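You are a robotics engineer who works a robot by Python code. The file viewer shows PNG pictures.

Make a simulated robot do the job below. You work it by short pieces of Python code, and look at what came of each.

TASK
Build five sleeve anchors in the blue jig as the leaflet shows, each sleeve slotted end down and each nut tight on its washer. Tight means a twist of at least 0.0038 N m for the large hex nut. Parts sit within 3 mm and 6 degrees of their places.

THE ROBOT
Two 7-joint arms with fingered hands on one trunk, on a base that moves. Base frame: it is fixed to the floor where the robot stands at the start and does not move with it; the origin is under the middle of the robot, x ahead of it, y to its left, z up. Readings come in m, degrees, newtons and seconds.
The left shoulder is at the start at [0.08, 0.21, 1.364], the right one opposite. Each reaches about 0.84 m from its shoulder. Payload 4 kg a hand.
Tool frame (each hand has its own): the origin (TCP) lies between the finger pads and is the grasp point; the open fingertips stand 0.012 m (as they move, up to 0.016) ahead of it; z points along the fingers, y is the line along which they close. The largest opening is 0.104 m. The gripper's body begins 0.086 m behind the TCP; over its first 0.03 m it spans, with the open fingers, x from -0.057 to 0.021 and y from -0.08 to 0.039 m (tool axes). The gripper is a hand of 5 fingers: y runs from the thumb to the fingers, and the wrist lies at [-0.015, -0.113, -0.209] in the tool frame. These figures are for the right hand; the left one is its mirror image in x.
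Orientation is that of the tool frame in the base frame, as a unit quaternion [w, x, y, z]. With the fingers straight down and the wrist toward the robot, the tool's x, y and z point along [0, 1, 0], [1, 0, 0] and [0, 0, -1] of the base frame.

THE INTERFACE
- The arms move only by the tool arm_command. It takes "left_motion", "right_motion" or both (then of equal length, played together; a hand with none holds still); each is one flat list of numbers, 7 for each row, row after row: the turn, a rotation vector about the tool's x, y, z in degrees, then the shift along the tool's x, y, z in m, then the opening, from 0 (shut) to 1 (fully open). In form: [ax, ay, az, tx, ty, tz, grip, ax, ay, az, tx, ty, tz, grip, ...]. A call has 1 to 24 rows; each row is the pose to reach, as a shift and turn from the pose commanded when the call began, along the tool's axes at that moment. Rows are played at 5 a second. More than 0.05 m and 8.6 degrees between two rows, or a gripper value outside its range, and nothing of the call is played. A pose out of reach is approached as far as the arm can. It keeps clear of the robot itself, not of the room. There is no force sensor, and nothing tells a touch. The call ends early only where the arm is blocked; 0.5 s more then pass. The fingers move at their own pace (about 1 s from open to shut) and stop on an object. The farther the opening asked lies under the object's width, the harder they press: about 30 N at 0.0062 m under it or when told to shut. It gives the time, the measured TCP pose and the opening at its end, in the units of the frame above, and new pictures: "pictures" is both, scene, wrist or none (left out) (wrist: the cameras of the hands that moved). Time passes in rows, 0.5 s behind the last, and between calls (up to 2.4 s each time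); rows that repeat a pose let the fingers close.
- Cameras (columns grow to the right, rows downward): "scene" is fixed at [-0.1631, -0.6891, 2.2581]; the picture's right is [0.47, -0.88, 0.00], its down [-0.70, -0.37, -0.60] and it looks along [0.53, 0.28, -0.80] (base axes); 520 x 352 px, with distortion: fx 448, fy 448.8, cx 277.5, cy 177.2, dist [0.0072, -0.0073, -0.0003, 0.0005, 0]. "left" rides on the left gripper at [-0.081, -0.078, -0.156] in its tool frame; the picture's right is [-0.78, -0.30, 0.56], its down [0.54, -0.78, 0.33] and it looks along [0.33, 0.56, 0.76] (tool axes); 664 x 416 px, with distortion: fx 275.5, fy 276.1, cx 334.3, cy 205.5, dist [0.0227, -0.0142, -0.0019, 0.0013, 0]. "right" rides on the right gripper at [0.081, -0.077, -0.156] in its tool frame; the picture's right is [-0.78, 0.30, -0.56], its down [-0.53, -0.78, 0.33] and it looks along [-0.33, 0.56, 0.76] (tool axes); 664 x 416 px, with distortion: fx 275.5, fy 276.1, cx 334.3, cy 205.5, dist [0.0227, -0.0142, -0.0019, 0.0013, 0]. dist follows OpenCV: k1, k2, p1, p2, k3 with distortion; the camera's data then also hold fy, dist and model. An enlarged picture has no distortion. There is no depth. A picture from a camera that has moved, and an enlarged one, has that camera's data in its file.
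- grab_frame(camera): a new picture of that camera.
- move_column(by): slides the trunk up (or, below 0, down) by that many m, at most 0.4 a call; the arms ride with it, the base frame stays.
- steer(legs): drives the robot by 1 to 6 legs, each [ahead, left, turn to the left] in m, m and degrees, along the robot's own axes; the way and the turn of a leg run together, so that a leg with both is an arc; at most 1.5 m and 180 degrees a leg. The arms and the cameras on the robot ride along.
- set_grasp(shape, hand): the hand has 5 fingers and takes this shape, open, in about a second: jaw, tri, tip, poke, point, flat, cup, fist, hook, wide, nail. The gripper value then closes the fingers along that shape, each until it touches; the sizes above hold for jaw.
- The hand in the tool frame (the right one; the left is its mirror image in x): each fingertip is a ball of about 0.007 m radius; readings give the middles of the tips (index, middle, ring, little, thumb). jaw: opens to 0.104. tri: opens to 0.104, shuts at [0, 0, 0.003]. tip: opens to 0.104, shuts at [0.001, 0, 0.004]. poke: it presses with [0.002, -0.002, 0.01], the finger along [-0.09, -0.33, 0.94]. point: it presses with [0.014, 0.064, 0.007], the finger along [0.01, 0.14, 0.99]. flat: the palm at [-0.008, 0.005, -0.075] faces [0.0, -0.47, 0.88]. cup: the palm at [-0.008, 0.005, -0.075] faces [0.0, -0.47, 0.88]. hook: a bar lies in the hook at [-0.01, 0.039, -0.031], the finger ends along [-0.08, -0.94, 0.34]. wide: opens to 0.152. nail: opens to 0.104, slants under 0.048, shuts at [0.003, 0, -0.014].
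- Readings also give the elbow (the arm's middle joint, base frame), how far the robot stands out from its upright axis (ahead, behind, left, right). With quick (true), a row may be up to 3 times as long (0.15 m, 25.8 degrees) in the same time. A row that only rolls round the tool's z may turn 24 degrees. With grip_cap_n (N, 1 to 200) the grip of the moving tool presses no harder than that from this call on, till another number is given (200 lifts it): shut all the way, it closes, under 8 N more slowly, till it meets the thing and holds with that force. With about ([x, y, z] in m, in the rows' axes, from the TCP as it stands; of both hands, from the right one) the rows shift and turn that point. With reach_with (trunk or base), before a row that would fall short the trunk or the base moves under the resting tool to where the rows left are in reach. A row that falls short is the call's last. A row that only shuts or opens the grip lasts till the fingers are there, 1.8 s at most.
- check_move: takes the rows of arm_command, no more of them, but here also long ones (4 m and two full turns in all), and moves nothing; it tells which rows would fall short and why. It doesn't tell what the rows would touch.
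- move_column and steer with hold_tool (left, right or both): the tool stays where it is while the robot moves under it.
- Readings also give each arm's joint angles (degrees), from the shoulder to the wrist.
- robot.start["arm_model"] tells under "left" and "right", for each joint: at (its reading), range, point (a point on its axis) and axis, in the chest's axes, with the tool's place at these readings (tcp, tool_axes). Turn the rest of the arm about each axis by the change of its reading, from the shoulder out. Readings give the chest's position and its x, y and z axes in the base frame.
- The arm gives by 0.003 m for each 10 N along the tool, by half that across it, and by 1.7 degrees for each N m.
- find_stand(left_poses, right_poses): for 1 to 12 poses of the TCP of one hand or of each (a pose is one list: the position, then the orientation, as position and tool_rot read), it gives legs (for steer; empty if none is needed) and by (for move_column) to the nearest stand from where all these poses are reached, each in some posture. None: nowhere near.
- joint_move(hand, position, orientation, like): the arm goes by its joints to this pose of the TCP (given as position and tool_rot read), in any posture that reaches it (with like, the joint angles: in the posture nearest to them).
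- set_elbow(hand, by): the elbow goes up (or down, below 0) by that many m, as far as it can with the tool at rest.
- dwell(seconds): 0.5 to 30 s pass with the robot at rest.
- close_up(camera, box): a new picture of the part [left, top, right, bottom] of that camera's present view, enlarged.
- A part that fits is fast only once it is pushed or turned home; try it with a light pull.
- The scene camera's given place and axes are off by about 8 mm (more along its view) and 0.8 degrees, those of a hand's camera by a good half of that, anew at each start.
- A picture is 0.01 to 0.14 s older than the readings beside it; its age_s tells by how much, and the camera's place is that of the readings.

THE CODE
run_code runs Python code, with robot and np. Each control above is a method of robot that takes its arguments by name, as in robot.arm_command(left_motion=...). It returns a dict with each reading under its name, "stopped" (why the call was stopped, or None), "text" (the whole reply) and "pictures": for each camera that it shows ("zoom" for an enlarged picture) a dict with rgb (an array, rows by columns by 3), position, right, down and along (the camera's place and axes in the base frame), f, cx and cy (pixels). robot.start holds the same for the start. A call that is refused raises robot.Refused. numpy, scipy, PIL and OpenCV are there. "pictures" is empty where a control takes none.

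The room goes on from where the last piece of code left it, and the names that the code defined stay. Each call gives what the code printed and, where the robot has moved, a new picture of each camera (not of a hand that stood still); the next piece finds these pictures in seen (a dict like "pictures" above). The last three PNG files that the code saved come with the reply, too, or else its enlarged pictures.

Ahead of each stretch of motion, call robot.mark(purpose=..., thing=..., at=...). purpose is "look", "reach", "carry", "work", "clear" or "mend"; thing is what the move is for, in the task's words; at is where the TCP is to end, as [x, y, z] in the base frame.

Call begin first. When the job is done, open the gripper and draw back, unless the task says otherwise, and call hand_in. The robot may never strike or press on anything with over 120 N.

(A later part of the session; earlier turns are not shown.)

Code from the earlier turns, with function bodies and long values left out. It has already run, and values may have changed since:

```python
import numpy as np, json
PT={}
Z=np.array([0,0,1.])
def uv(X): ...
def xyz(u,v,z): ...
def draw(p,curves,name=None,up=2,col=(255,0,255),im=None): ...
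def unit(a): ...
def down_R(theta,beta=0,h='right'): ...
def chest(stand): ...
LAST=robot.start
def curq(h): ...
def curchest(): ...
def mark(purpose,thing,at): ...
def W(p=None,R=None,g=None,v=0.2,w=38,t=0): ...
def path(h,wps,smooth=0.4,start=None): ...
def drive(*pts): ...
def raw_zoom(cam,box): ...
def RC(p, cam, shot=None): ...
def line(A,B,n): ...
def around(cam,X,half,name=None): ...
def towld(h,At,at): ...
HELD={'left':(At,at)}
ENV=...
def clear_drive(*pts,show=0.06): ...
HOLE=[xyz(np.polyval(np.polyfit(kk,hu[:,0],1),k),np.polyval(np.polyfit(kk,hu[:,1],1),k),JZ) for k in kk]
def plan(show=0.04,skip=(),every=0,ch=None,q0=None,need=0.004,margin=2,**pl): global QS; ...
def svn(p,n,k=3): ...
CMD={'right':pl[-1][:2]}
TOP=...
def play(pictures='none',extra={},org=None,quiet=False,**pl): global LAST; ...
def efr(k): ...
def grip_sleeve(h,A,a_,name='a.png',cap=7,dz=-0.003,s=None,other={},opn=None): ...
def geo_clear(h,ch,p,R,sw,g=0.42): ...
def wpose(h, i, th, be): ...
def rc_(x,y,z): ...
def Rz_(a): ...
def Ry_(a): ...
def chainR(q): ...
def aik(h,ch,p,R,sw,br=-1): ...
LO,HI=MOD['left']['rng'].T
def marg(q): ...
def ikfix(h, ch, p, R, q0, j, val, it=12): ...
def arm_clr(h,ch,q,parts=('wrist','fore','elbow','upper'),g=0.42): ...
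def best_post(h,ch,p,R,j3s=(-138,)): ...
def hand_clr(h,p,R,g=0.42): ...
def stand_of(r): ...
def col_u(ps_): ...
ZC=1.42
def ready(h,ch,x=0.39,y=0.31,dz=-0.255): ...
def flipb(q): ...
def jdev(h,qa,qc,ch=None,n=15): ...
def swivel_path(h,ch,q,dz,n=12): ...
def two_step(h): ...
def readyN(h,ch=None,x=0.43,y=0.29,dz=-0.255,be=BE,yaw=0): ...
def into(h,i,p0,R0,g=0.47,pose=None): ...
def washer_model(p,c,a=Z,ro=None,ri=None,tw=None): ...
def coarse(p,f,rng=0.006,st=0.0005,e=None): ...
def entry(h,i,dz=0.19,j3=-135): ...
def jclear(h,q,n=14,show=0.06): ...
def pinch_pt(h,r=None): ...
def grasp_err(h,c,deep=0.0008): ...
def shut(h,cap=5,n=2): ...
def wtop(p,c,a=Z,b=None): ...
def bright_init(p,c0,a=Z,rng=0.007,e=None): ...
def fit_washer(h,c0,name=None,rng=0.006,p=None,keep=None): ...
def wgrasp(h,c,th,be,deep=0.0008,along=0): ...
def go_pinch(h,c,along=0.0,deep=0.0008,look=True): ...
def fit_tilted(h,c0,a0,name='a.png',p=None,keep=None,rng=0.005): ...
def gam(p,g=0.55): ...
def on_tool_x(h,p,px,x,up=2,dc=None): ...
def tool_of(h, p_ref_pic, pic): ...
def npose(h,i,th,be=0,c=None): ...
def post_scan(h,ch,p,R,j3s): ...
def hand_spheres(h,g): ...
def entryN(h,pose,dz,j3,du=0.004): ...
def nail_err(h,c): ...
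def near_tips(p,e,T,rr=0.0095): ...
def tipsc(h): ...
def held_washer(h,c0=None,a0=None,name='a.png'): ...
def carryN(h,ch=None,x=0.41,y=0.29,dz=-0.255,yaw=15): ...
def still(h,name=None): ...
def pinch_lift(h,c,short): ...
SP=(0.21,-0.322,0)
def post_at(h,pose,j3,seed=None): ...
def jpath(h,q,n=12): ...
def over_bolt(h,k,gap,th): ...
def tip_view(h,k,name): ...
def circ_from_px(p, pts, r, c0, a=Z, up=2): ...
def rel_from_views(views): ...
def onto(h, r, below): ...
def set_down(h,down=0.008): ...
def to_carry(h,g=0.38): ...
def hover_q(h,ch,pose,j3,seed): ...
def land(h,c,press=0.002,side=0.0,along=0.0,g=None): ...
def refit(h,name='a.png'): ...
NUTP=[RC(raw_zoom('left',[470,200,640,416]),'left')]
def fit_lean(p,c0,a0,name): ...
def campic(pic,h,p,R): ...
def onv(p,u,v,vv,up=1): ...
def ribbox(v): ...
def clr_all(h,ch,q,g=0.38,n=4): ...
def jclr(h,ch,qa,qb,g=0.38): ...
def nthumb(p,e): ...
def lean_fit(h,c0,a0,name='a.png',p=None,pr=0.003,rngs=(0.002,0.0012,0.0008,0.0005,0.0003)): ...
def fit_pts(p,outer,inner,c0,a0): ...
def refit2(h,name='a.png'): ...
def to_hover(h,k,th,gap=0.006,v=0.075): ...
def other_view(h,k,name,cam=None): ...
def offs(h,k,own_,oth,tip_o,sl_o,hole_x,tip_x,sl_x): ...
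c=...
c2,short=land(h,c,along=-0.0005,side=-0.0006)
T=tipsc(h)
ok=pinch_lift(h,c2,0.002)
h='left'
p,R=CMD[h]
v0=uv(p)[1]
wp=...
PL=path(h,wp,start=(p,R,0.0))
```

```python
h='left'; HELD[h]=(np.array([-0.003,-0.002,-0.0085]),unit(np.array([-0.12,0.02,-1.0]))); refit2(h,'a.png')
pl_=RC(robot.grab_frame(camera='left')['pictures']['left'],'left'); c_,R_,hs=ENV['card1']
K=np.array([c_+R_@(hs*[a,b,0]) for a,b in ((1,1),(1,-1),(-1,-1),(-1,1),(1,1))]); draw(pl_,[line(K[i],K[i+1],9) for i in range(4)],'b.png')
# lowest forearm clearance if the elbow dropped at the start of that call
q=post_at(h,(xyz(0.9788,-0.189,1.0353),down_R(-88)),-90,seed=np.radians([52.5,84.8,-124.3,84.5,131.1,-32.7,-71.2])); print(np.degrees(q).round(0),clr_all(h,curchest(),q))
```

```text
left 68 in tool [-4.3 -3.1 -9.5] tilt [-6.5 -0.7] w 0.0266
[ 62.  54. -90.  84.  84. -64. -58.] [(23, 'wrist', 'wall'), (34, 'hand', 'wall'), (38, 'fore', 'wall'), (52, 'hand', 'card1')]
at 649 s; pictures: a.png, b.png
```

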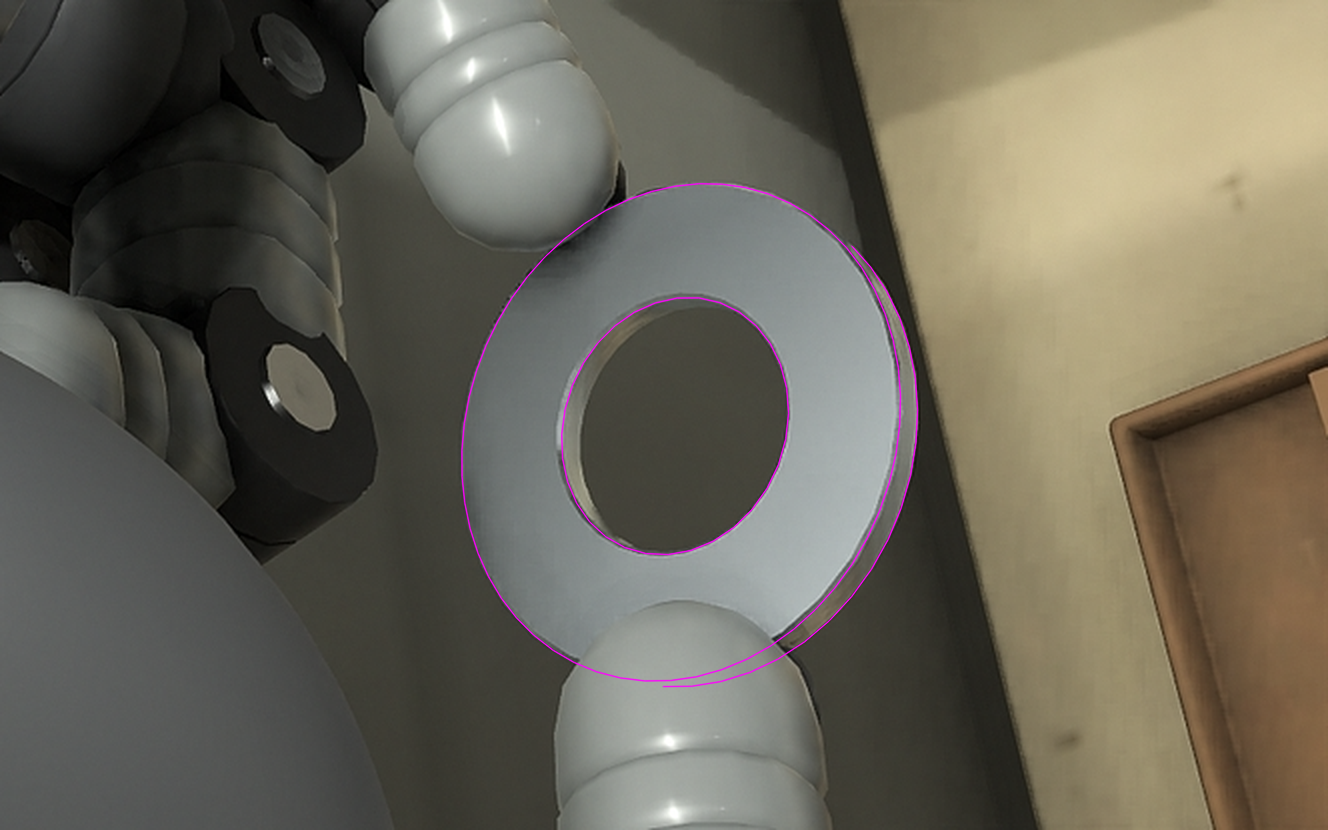

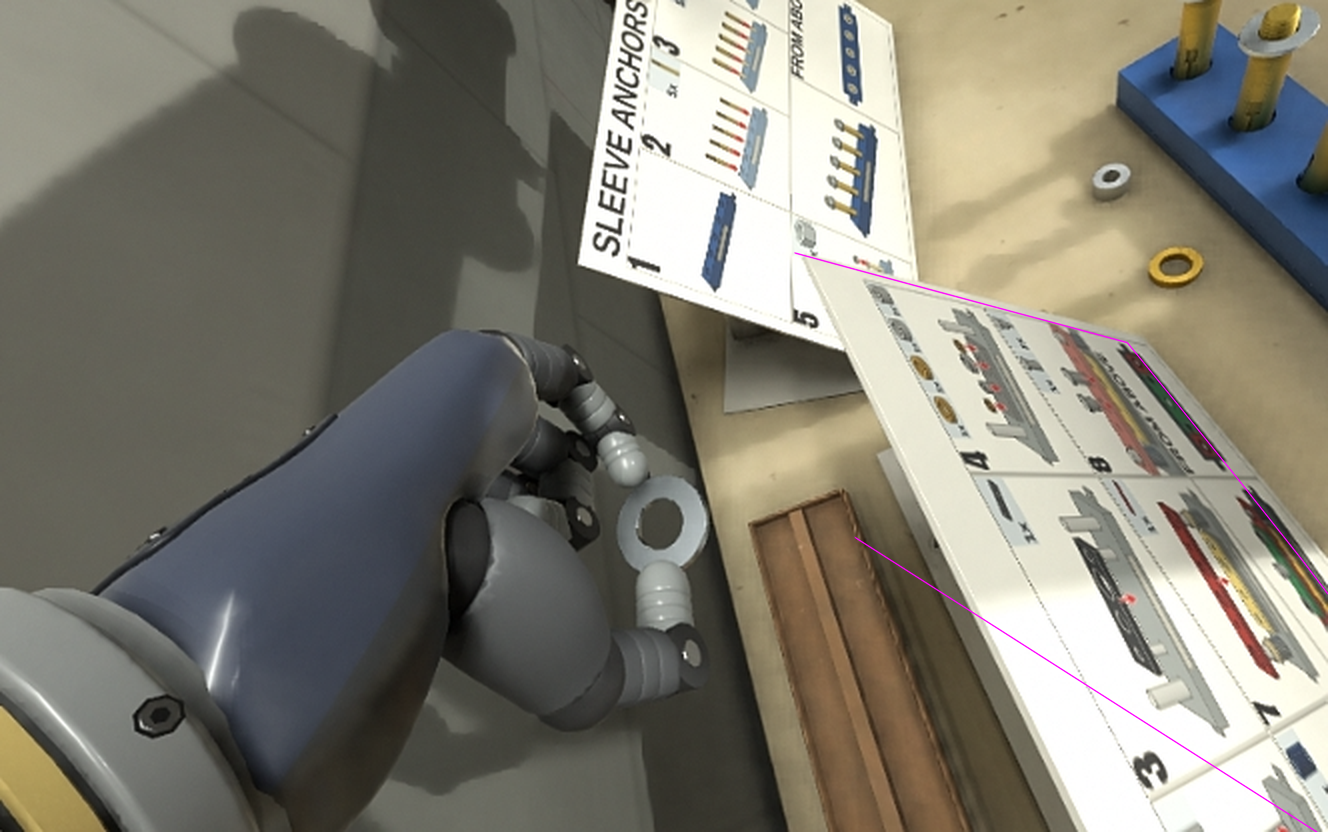

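```python
print(LO,HI)
def roll_range(h,stand,k,sw,zc=ZC,zt=0.975,mg=12,step=6):
    ch=chest((*stand,zc)); p=np.r_[HOLE[k][:2],zt]; ths=np.arange(-360,361,step); best=(0,None)
    for br in (-1,1):
        ok=[];Q=[]
        for th in ths:
            q,E,d=aik(h,ch,p,down_R(th),sw,br); Q.append(q); ok.append(d<0.575 and marg(q)>=mg and abs(q[5])>np.radians(14))
        Q=np.array(Q); st=np.degrees(np.abs(np.diff(Q,axis=0))).max(1); i=0
        while i<len(ths):
            if not ok[i]: i+=1; continue
            j=i
            while j+1<len(ths) and ok[j+1] and st[j]<step*2.6: j+=1
            if ths[j]-ths[i]>best[0] and abs(ths[i]+ths[j])/2<=180: best=(int(ths[j]-ths[i]),(int(ths[i]),int(ths[j]),br))
            i=j+1
    return best
for st in ((0.21,-0.17,0),(0.26,-0.17,0)):
  for zc in (1.42,1.34):
    for h in ('left','right'):
        print(st,zc,h,[max([(*roll_range(h,st,k,sw,zc),sw) for sw in (20,40,60,80)],key=lambda t:t[0]) for k in (0,2,4)])
```

```text
[-1.8675 -1.1519 -2.5656  0.0349 -2.8623 -2.0071 -3.002 ] [1.8675 2.1642 2.5656 2.5656 2.8623 2.0071 3.002 ]
(0.21, -0.17, 0) 1.42 left [(252, (-210, 42, -1), 80), (210, (-150, 60, -1), 80), (108, (-102, 6, -1), 20)]
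(0.21, -0.17, 0) 1.42 right [(246, (-42, 204, -1), 80), (246, (-54, 192, -1), 80), (114, (-60, 54, -1), 20)]
(0.21, -0.17, 0) 1.34 left [(204, (-186, 18, -1), 80), (192, (-168, 24, -1), 80), (138, (-120, 18, -1), 20)]
(0.21, -0.17, 0) 1.34 right [(204, (-18, 186, -1), 80), (204, (-30, 174, -1), 80), (90, (-48, 42, -1), 20)]
(0.26, -0.17, 0) 1.42 left [(252, (-222, 30, -1), 80), (222, (-174, 48, -1), 80), (132, (-120, 12, -1), 20)]
(0.26, -0.17, 0) 1.42 right [(246, (-30, 216, -1), 80), (156, (48, 204, -1), 80), (144, (-72, 72, -1), 20)]
(0.26, -0.17, 0) 1.34 left [(204, (-198, 6, -1), 80), (210, (-198, 12, -1), 80), (162, (-138, 24, -1), 20)]
(0.26, -0.17, 0) 1.34 right [(204, (-6, 198, -1), 80), (144, (36, 180, -1), 80), (66, (84, 150, -1), 80)]
at 649 s; pictures: none, as the robot has not moved
```

```python
for h,k,st in (('right',2,(0.23,-0.17,0)),('right',4,(0.23,-0.17,0)),('left',0,(0.23,-0.17,0))):
  ch=chest((*st,1.42)); p=np.r_[HOLE[k][:2],0.975]
  for sw in (70,95):
    print(h,k,sw)
    for th in range(-120,241,30):
        t=th if h=='right' else -th
        q,E,d=aik(h,ch,p,down_R(t),sw,-1); print('  ',t,np.degrees(q).round(0).astype(int).tolist(),round(d,3),uv(E).round(2).tolist())
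```

```text
right 2 70
   -120 [27, 54, -101, 86, 58, -115, -173] 0.438 [0.52, -0.49, 1.24]
   -90 [30, 53, -109, 97, 42, -115, 166] 0.399 [0.52, -0.5, 1.24]
   -60 [38, 53, -119, 108, 24, -109, 143] 0.354 [0.5, -0.53, 1.24]
   -30 [53, 54, -130, 117, 6, -94, 116] 0.315 [0.46, -0.57, 1.24]
   0 [73, 55, -136, 121, -2, -68, 81] 0.297 [0.38, -0.61, 1.25]
   30 [87, 54, -132, 118, 20, -45, 30] 0.308 [0.32, -0.62, 1.25]
   60 [85, 53, -122, 110, 61, -45, -28] 0.344 [0.33, -0.62, 1.24]
   90 [74, 53, -111, 99, 83, -60, -66] 0.389 [0.37, -0.61, 1.24]
   120 [60, 54, -103, 89, 91, -77, -92] 0.431 [0.43, -0.59, 1.24]
   150 [46, 54, -98, 80, 90, -92, -113] 0.46 [0.48, -0.56, 1.25]
   180 [36, 55, -96, 77, 83, -104, -133] 0.472 [0.51, -0.52, 1.25]
   210 [29, 55, -97, 79, 72, -111, -153] 0.464 [0.52, -0.5, 1.25]
   240 [27, 54, -101, 86, 58, -115, -173] 0.438 [0.52, -0.49, 1.24]
right 2 95
   -120 [21, 70, -117, 86, 79, -99, -166] 0.438 [0.57, -0.48, 1.32]
   -90 [21, 70, -121, 97, 62, -100, 178] 0.399 [0.57, -0.48, 1.32]
   -60 [25, 70, -128, 108, 43, -98, 160] 0.354 [0.56, -0.5, 1.32]
   -30 [36, 70, -135, 117, 20, -89, 136] 0.315 [0.53, -0.55, 1.32]
   0 [55, 70, -140, 121, 2, -68, 105] 0.297 [0.47, -0.61, 1.32]
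   30 [70, 70, -137, 118, 10, -39, 62] 0.308 [0.4, -0.64, 1.32]
   60 [72, 70, -130, 110, 62, -27, -12] 0.344 [0.39, -0.65, 1.32]
   90 [65, 70, -123, 99, 100, -41, -67] 0.389 [0.43, -0.64, 1.32]
   120 [53, 70, -118, 89, 110, -60, -95] 0.431 [0.48, -0.61, 1.32]
   150 [41, 70, -114, 80, 109, -76, -116] 0.46 [0.52, -0.57, 1.32]
   180 [31, 70, -113, 77, 103, -88, -134] 0.472 [0.55, -0.53, 1.32]
   210 [24, 70, -114, 79, 92, -96, -150] 0.464 [0.56, -0.5, 1.32]
   240 [21, 70, -117, 86, 79, -99, -166] 0.438 [0.57, -0.48, 1.32]
right 4 70
   -120 [53, 53, -107, 94, 45, -116, 170] 0.409 [0.45, -0.57, 1.24]
   -90 [60, 53, -117, 106, 27, -111, 147] 0.364 [0.43, -0.59, 1.24]
   -60 [73, 54, -128, 115, 9, -98, 121] 0.323 [0.38, -0.61, 1.24]
   -30 [93, 55, -135, 120, -2, -73, 88] 0.3 [0.3, -0.63, 1.25]
   0 [-71, -55, 47, 119, 14, -48, 42] 0.306 [0.23, -0.61, 1.25]
   30 [-70, -53, 57, 112, 54, -43, -18] 0.338 [0.22, -0.61, 1.24]
   60 [101, 53, -113, 101, 81, -57, -60] 0.382 [0.26, -0.62, 1.24]
   90 [87, 54, -104, 90, 90, -74, -87] 0.425 [0.32, -0.62, 1.24]
   120 [73, 54, -98, 81, 91, -90, -109] 0.458 [0.38, -0.61, 1.25]
   150 [61, 55, -95, 76, 85, -102, -130] 0.473 [0.43, -0.59, 1.25]
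   180 [54, 55, -96, 77, 74, -110, -149] 0.469 [0.45, -0.58, 1.25]
   210 [51, 54, -100, 84, 61, -115, -169] 0.447 [0.46, -0.57, 1.24]
   240 [53, 53, -107, 94, 45, -116, 170] 0.409 [0.45, -0.57, 1.24]
right 4 95
   -120 [45, 70, -120, 94, 66, -100, -179] 0.409 [0.51, -0.58, 1.32]
   -90 [48, 70, -126, 106, 47, -99, 163] 0.364 [0.5, -0.59, 1.32]
   -60 [58, 70, -134, 115, 24, -92, 141] 0.323 [0.46, -0.62, 1.32]
   -30 [75, 70, -139, 120, 4, -73, 111] 0.3 [0.38, -0.65, 1.32]
   0 [92, 70, -138, 119, 5, -44, 71] 0.306 [0.3, -0.66, 1.32]
   30 [96, 70, -131, 112, 50, -27, 4] 0.338 [0.28, -0.66, 1.32]
   60 [90, 70, -124, 101, 96, -38, -60] 0.382 [0.31, -0.66, 1.32]
   90 [80, 70, -118, 90, 110, -57, -91] 0.425 [0.36, -0.66, 1.32]
   120 [68, 70, -115, 81, 110, -74, -112] 0.458 [0.41, -0.64, 1.32]
   150 [57, 70, -113, 76, 104, -87, -131] 0.473 [0.46, -0.62, 1.32]
   180 [49, 70, -113, 77, 94, -95, -148] 0.469 [0.49, -0.59, 1.32]
   210 [45, 70, -116, 84, 81, -99, -164] 0.447 [0.51, -0.58, 1.32]
   240 [45, 70, -120, 94, 66, -100, -179] 0.409 [0.51, -0.58, 1.32]
left 0 70
   120 [-16, 58, -85, 54, 69, -111, -167] 0.535 [0.55, -0.03, 1.26]
   90 [-15, 56, -90, 65, 54, -113, 173] 0.506 [0.55, -0.02, 1.25]
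   60 [-9, 55, -97, 80, 39, -111, 153] 0.462 [0.55, 0.0, 1.25]
   30 [1, 53, -106, 93, 24, -104, 131] 0.412 [0.55, 0.05, 1.24]
   0 [16, 53, -115, 104, 11, -88, 105] 0.371 [0.54, 0.11, 1.24]
   -30 [31, 53, -119, 108, 9, -65, 73] 0.352 [0.51, 0.17, 1.24]
   -60 [40, 53, -116, 105, 32, -45, 26] 0.366 [0.49, 0.2, 1.24]
   -90 [37, 53, -108, 95, 70, -46, -31] 0.405 [0.5, 0.19, 1.24]
   -120 [27, 54, -98, 82, 90, -62, -71] 0.455 [0.53, 0.15, 1.24]
   -150 [13, 56, -91, 67, 96, -80, -99] 0.5 [0.55, 0.09, 1.25]
   -180 [-1, 58, -86, 56, 92, -96, -123] 0.532 [0.56, 0.04, 1.26]
   -210 [-11, 58, -84, 50, 82, -106, -146] 0.544 [0.56, -0.01, 1.26]
   -240 [-16, 58, -85, 54, 69, -111, -167] 0.535 [0.55, -0.03, 1.26]
left 0 95
   120 [-17, 69, -107, 54, 91, -100, -165] 0.535 [0.58, -0.04, 1.31]
   90 [-17, 69, -110, 65, 77, -101, 179] 0.506 [0.58, -0.04, 1.31]
   60 [-14, 70, -114, 80, 62, -99, 163] 0.462 [0.58, -0.03, 1.32]
   30 [-7, 70, -120, 93, 44, -94, 146] 0.412 [0.59, 0.01, 1.32]
   0 [4, 70, -125, 104, 25, -82, 124] 0.371 [0.59, 0.06, 1.32]
   -30 [18, 70, -128, 108, 14, -60, 95] 0.352 [0.58, 0.13, 1.32]
   -60 [28, 70, -126, 105, 26, -35, 53] 0.366 [0.56, 0.18, 1.32]
   -90 [29, 70, -121, 95, 80, -28, -23] 0.405 [0.55, 0.18, 1.32]
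   -120 [21, 70, -115, 82, 112, -46, -75] 0.455 [0.57, 0.14, 1.32]
   -150 [10, 70, -110, 67, 118, -67, -103] 0.5 [0.58, 0.09, 1.32]
   -180 [-3, 69, -107, 56, 114, -84, -126] 0.532 [0.59, 0.03, 1.31]
   -210 [-12, 69, -106, 50, 104, -95, -147] 0.544 [0.58, -0.02, 1.31]
   -240 [-17, 69, -107, 54, 91, -100, -165] 0.535 [0.58, -0.04, 1.31]
at 649 s; pictures: none, as the robot has not moved
```

```python
SN=(0.19,-0.13,0)
for k in range(5): print(k,[(*roll_range('right',SN,k,sw,1.425,mg=15),sw) for sw in (70,80,90)])
if clear_drive(SN)>0.02:
    mark('carry','washer',TOP[2]); r=drive(SN); print(r['left_grip_width']); refit2('left','a.png')
```

```text
0 [(210, (-36, 174, -1), 70), (228, (-42, 186, -1), 80), (270, (-60, 210, -1), 90)]
1 [(210, (-42, 168, -1), 70), (228, (-48, 180, -1), 80), (192, (12, 204, -1), 90)]
2 [(204, (-48, 156, -1), 70), (228, (-54, 174, -1), 80), (180, (18, 198, -1), 90)]
3 [(90, (54, 144, -1), 70), (126, (36, 162, -1), 80), (180, (6, 186, -1), 90)]
4 [(66, (66, 132, -1), 70), (96, (54, 150, -1), 80), (126, (48, 174, -1), 90)]
drive clearance: [('left hand card1', 48)]
stand (array([ 0.1885, -0.1297,  1.4289]), np.float64(0.1612339640067948), [0.1332, -0.1838, -19.3])
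0.0266
left 81 in tool [-3.4 -2.4 -8. ] tilt [-7.9 -2. ] w 0.0266
at 651 s; pictures: scene, right, left, a.png
```

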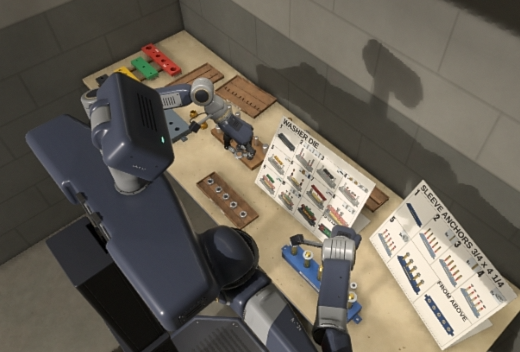

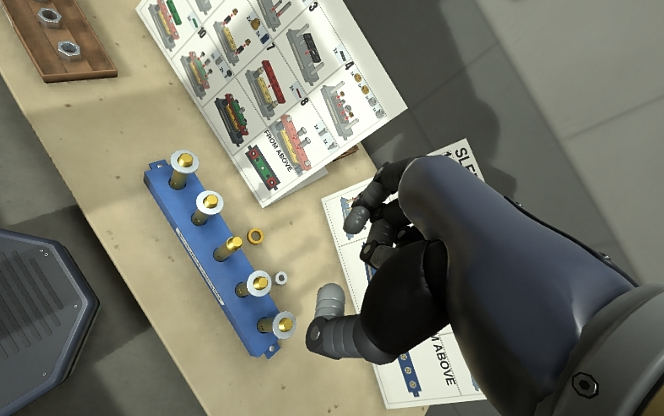

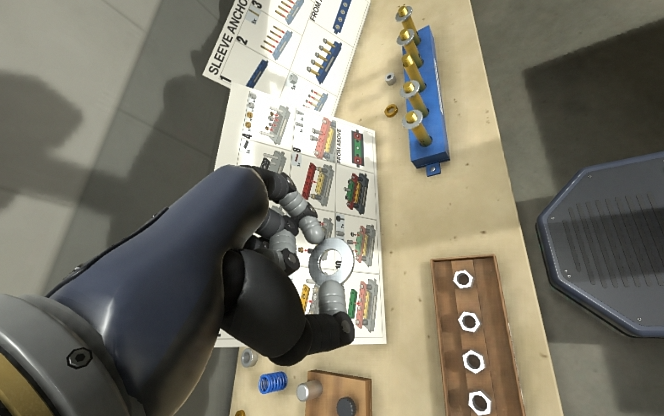

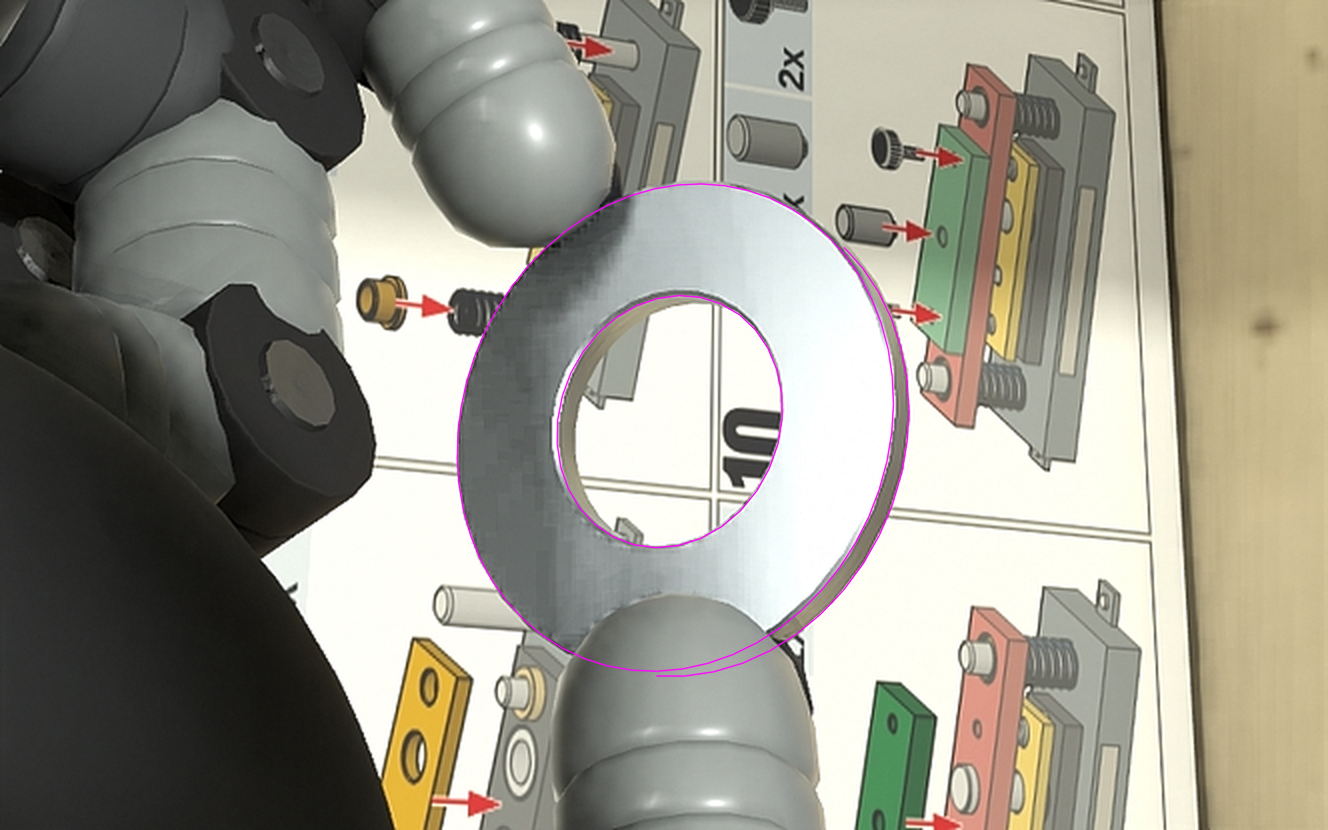

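```python
NUTP+= [RC(raw_zoom('left',[425,255,535,416]),'left'),RC(raw_zoom('scene',[190,165,265,230]),'scene'),RC(raw_zoom('right',[15,0,115,85]),'right')]
pl={'left':to_hover('left',2,-60,v=0.1)}
if plan(**pl,skip=(('left','b2'),)):
    mark('carry','washer',pl['left'][-1][0]); r=play(**pl)
    refit2('left',None); PL_=tip_view('left',2,'a.png'); OL=other_view('left',2,'b.png')
```

```text
left 29 rows; end q [ -7.  54. -88.  63.  51. -40.  18.] miss 0.0 limit margin 36.0 (j1 row 0) max step 4.0
clearance: [('left hand b1', 24, 28), ('left hand b3', 29, 28)]
29 rows: every row is in reach
left at [ 0.6014 -0.3247  0.9751] off mm [ 2.3 -0.2 -2.3] raw off [ 1.8 -1.1 -3.8] deg 0.25 w 0.0265 q [-6.4, 53.2, -88.3, 63.5, 50.0, -40.2, 18.8] elbow [0.506 0.073 1.25 ]
left 76 in tool [-2.8 -1.7 -7.2] tilt [-9.3 -0.1] w 0.0265
at 659 s; pictures: scene, left, a.png, b.png
```

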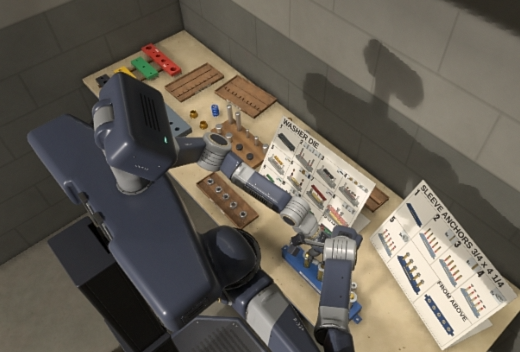

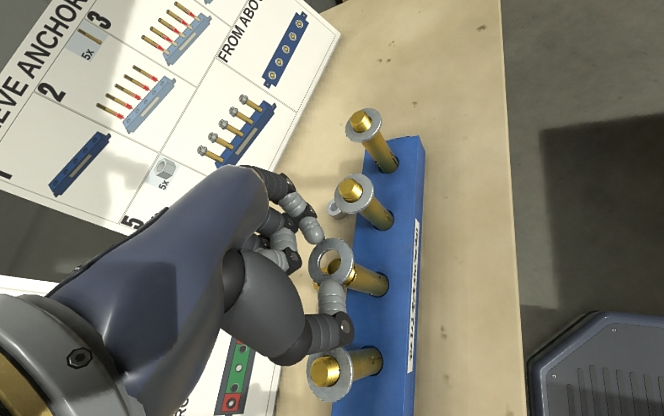

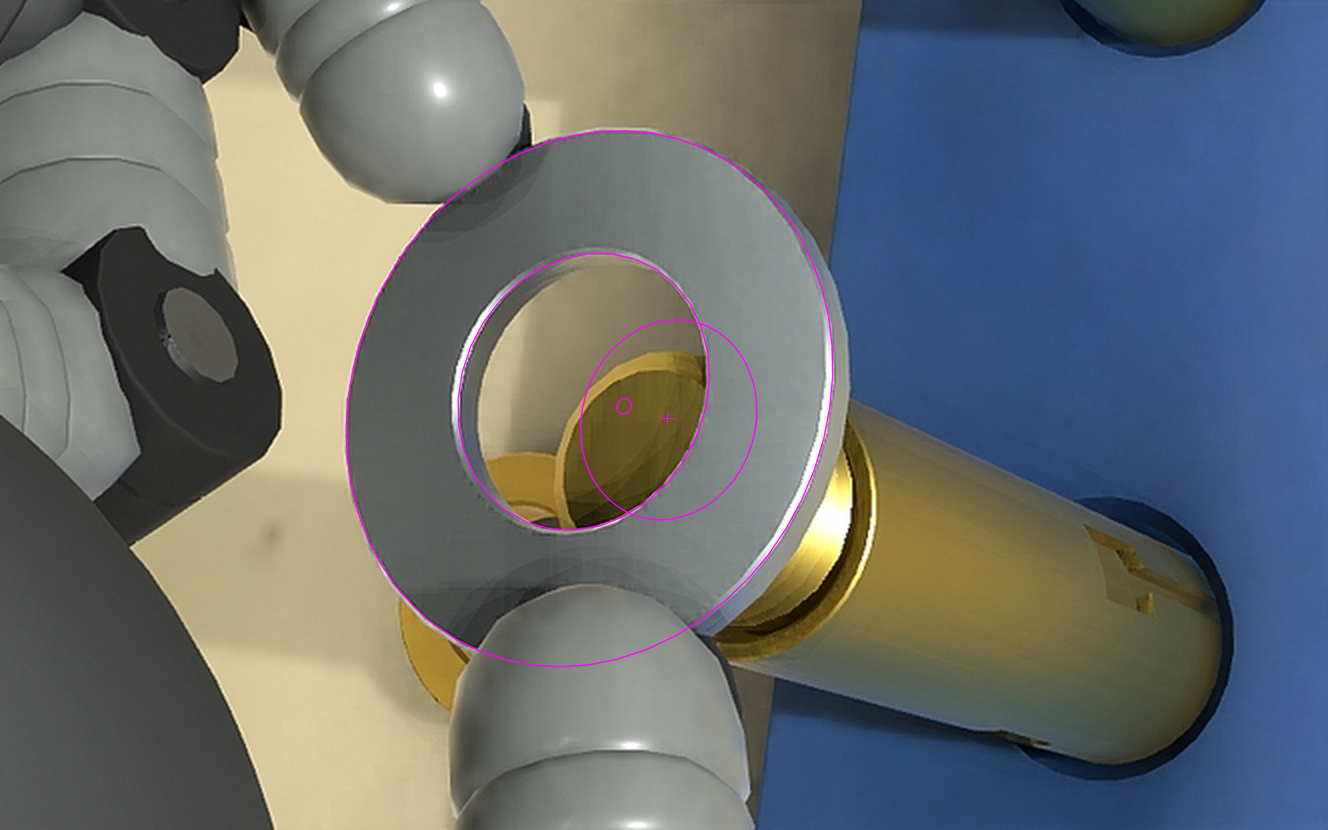

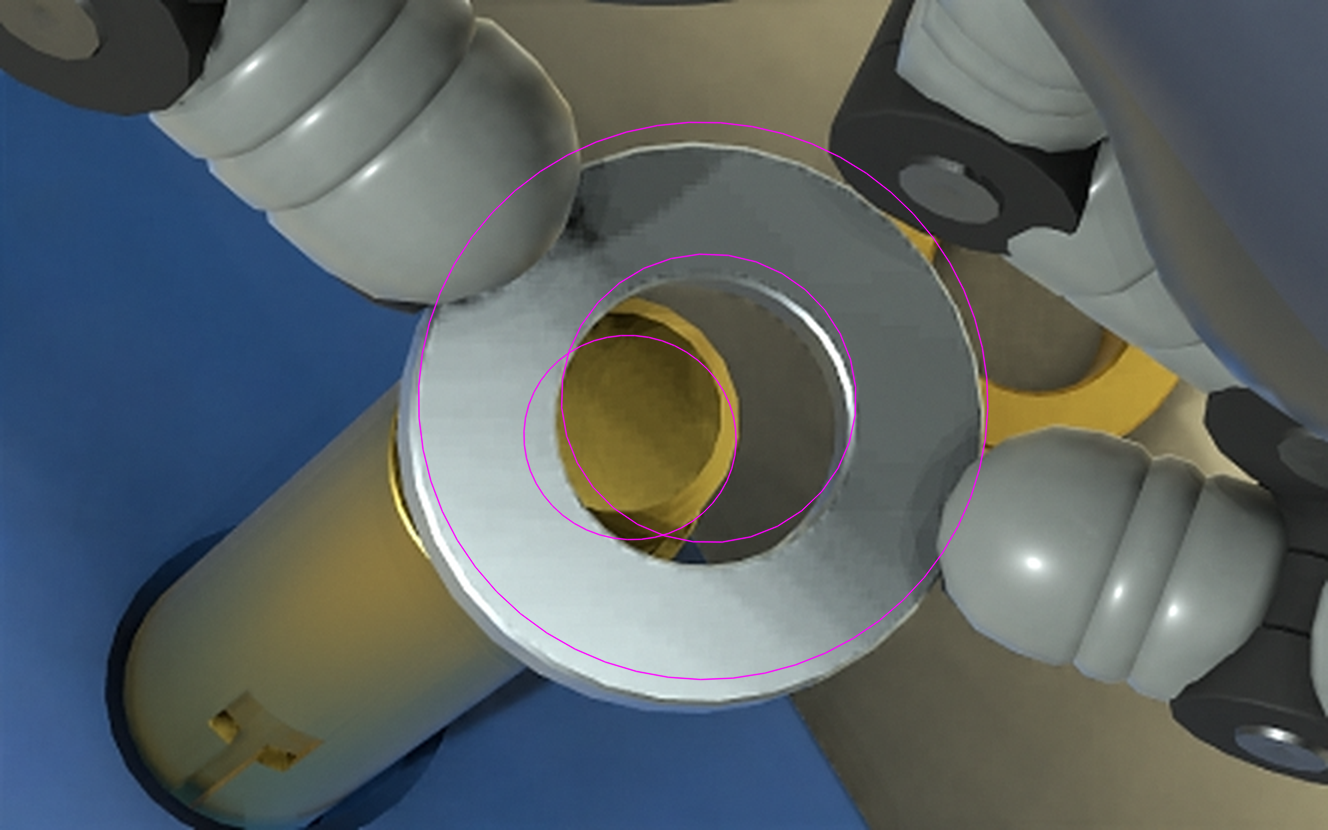

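```python
rl=offs('left',2,PL_,OL,[(703,375),(665,369),(620,385),(585,425),(567,470),(570,515)],[(852,418),(876,470),(872,550),(835,620),(780,655),(725,660)],[(700,275),(780,290),(840,350),(856,410),(835,490),(775,550),(700,564),(620,540),(570,480),(557,410),(580,330),(635,288)],[(610,315),(650,315),(695,350),(720,410),(705,470),(660,505),(610,512)],[(395,420),(389,480),(403,530),(425,557)])
cw,aw=towld('left',*HELD['left']); print(uv(aw).round(3))
pl={'left':onto('left',rl[0],0.001)}
if abs(rl[0][2]+0.007)<0.004 and np.linalg.norm(rl[0][:2])<0.005 and plan(**pl,skip=(('left','b2'),)):
    mark('carry','washer',pl['left'][-1][0]); r=play(**pl,org=CMD); tip_view('left',2,'a.png'); other_view('left',2,'b.png')
```

```text
resid [-0.18  0.09  0.15  0.1  -0.03  0.13 -0.01  0.11  0.03 -0.03  0.29  0.06]
  resid [ 0.31  0.05 -0.12 -0.22  0.13  0.28]
  resid [-0.25  0.14 -0.08 -0.03  0.06 -0.05 -0.16]
tip - washer top (u,v,z) mm [-1.5  3.4 -8. ] resid [ 0.01  0.01 -0.01 -0.02]
  resid [-0.01  0.04 -0.08  0.06  0.01 -0.02]
  resid [-0.04  0.02  0.1  -0.09]
tip - washer top (u,v,z) mm [ -1.1   3.7 -22.4] resid [ 0.17  0.14 -0.07 -0.21]
[-0.043 -0.056  0.997]
left 7 rows; end q [ -4.  52. -88.  63.  54. -37.  14.] miss 0.0 limit margin 59.0 (j3 row 6) max step 1.0
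clearance: [('left hand b1', 13, 6), ('left hand b3', 28, 6)]
7 rows: every row is in reach
left at [ 0.5982 -0.3224  0.9675] off mm [ 1.  -1.1 -0.9] raw off [ 2.9 -0.9 -1.4] deg 0.22 w 0.0265 q [-4.6, 51.3, -88.0, 62.5, 53.8, -37.1, 14.2] elbow [0.5   0.083 1.24 ]
at 660 s; pictures: scene, left, a.png, b.png
```

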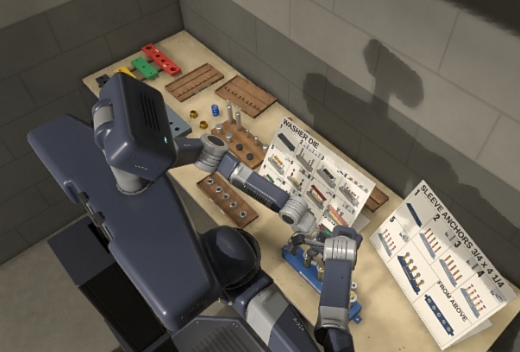

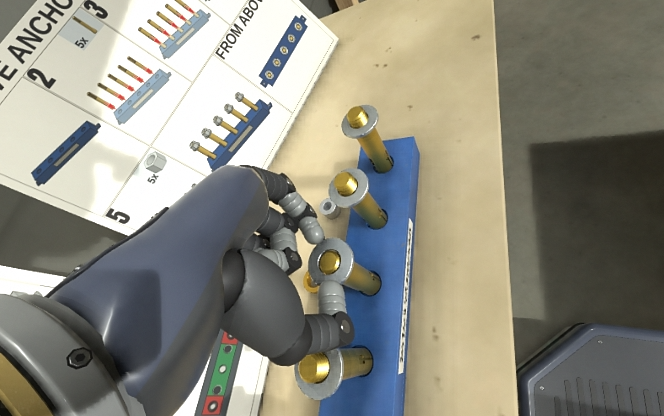

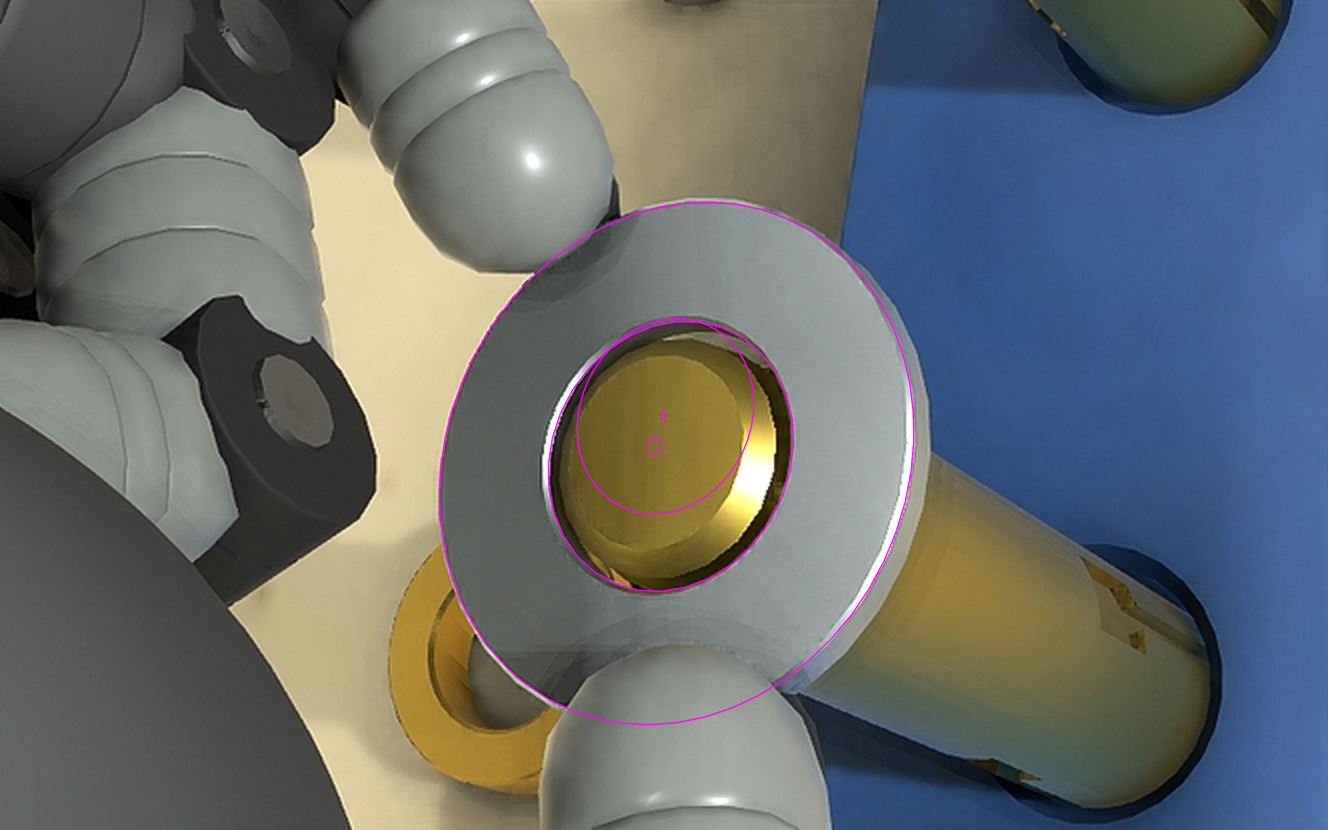

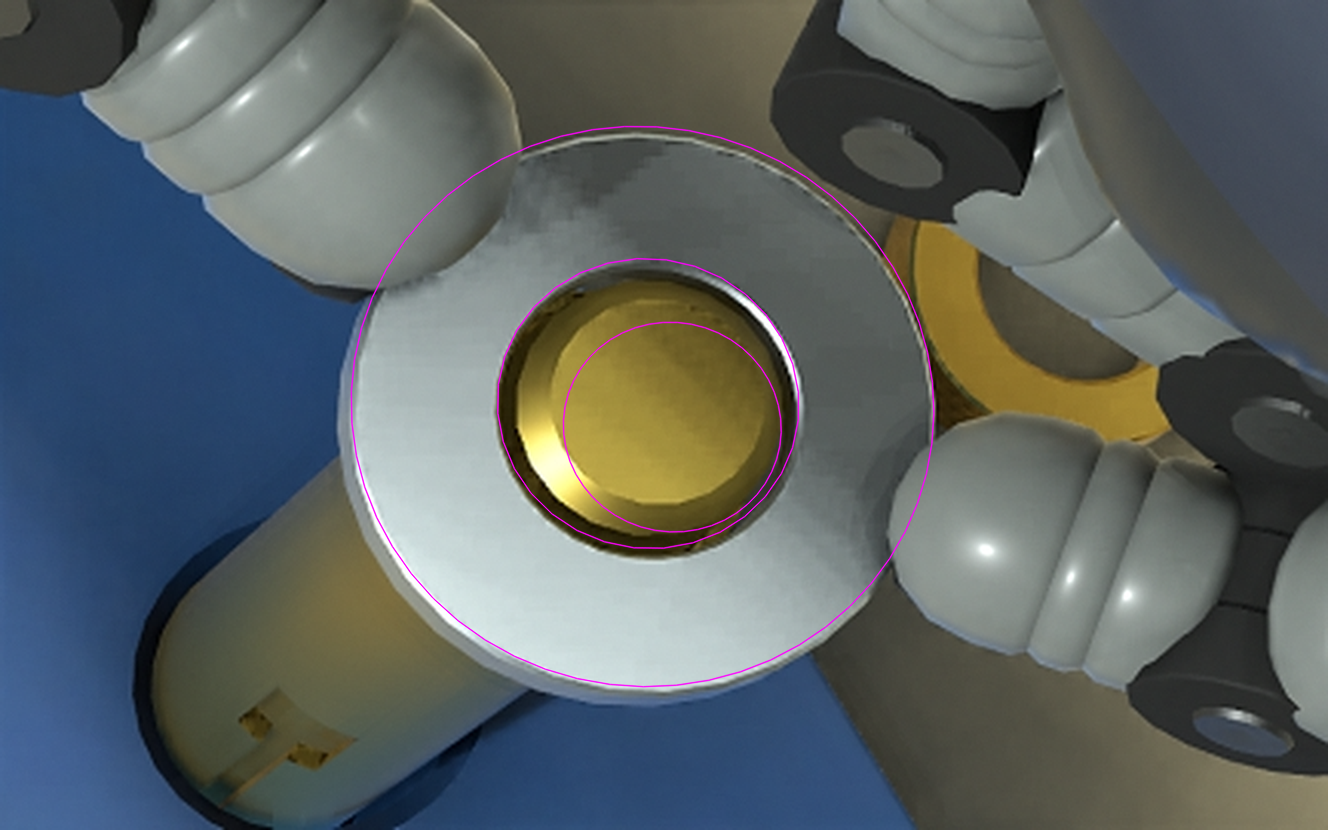

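```python
def set_down(h,down=0.008,g=0.34):
    p,R=CMD[h]; p=p-down*Z
    return path(h,[W(p,v=0.02),W(t=0.2),W(g=g,t=0.5),W(t=0.2),W(p+0.035*Z,v=0.07)],start=(*CMD[h],0.25),smooth=0.3)
pl={'left':set_down('left',0.007,0.32)}
if plan(**pl,skip=(('left','b2'),),need=0.003):
    mark('clear','washer',pl['left'][-1][0]); r=play(**pl,org=CMD)
    svn(RC(around('left',[TOP[2],TOP[2]-0.02*Z],0.026),'left'),'a.png',2); svn(RC(around('right',[TOP[0],TOP[4],HOLE[0],HOLE[4]],0.025),'right'),'b.png',2)
```

```text
left 11 rows; end q [ -3.  54. -87.  67.  54. -41.  16.] miss 0.0 limit margin 59.0 (j3 row 3) max step 2.0
clearance: [('left hand b1', 5, 5), ('left hand b3', 20, 6)]
11 rows: every row is in reach
left at [ 0.5993 -0.3225  0.9948] off mm [ 2.  -1.2 -1.5] raw off [ 1.3 -1.  -1.6] deg 0.15 w 0.0325 q [-3.2, 53.7, -87.8, 67.1, 53.4, -40.8, 16.8] elbow [0.509 0.086 1.249]
at 663 s; pictures: scene, left, a.png, b.png
```

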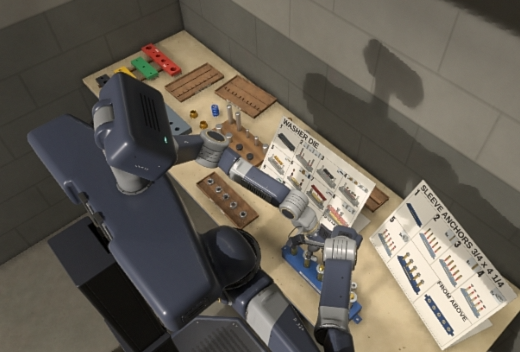

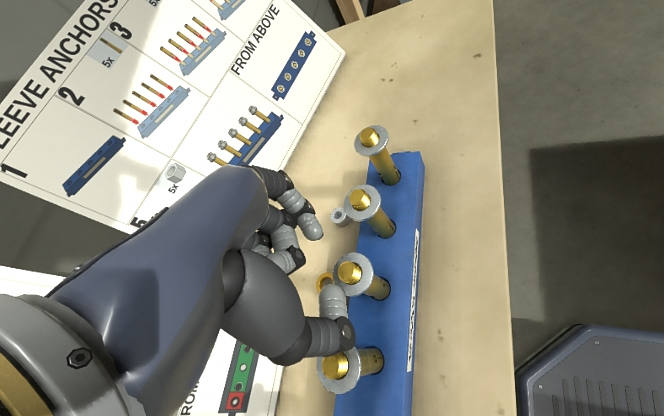

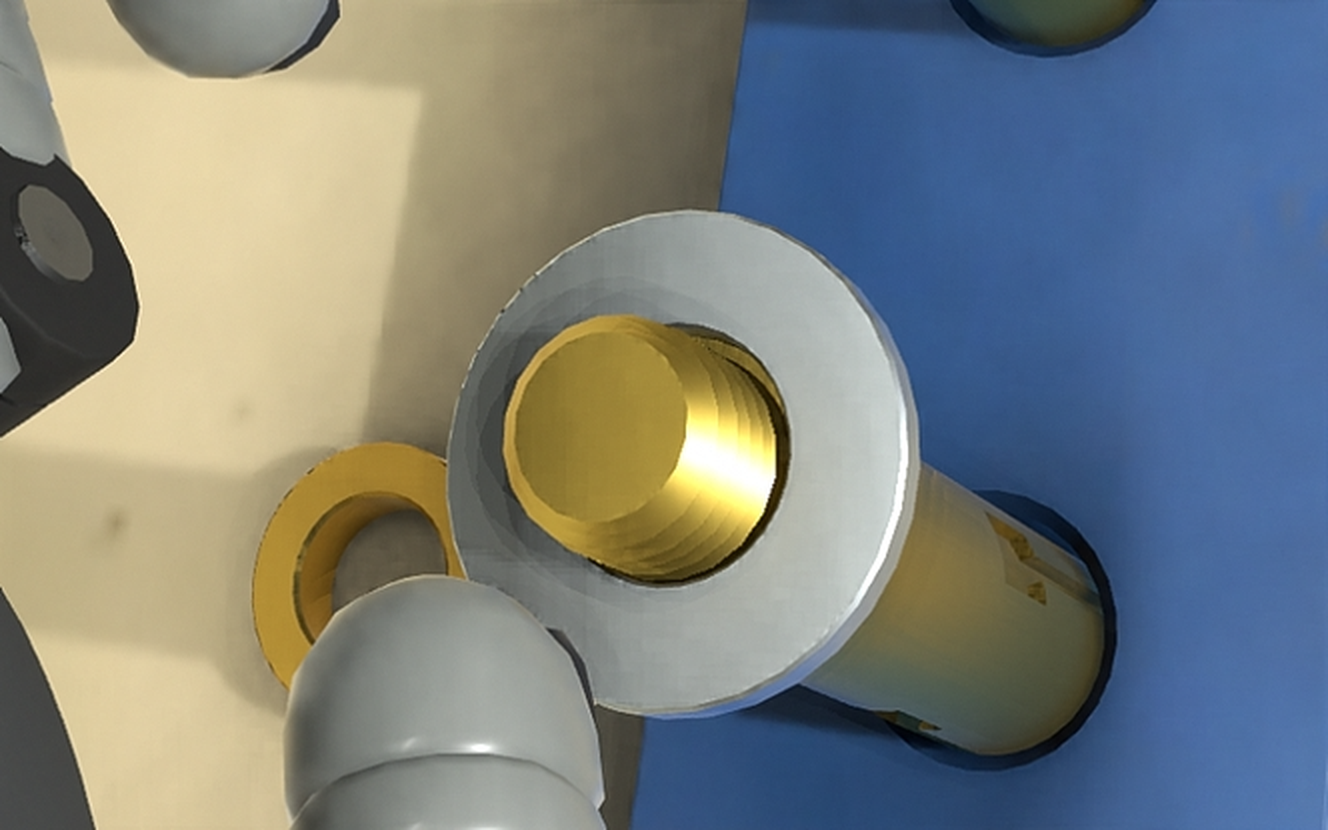

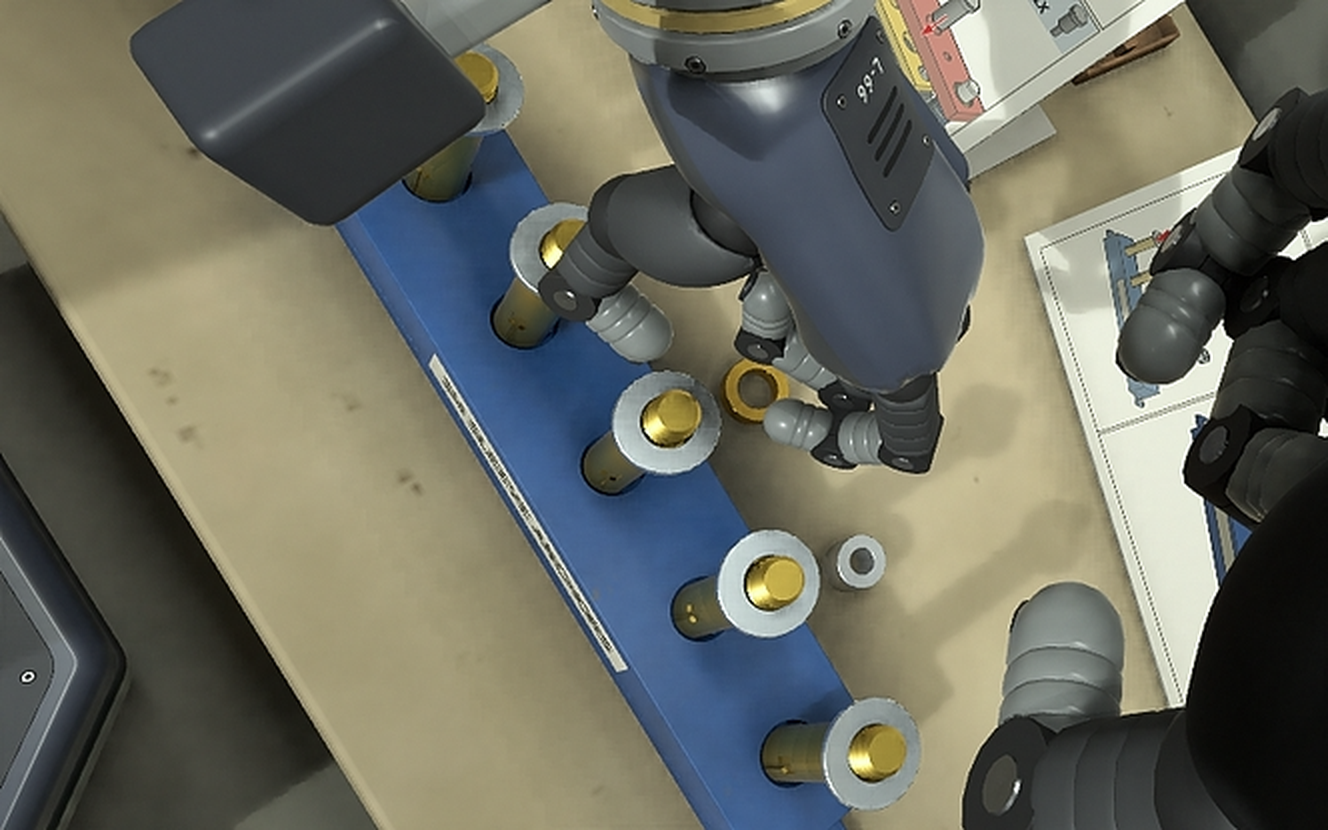

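```python
svn(NUTP[0],'a.png',2); svn(NUTP[1],'b.png',2); svn(NUTP[3],'c.png',2); print([p['rgb'].shape for p in NUTP]); print({k:uv(v).round(4) for k,v in PT.items() if 'nut' in k})
```

```text
[(415, 664, 3), (415, 664, 3), (353, 520, 3), (415, 664, 3)]
{'nut0': array([0.5691, 0.2395, 0.8877]), 'nut1': array([0.5695, 0.1887, 0.8878]), 'nut2': array([0.57  , 0.1442, 0.8878]), 'nut3': array([0.5686, 0.0968, 0.8877]), 'nut4': array([0.5682, 0.0405, 0.8878])}
at 663 s; pictures: a.png, b.png, c.png
```

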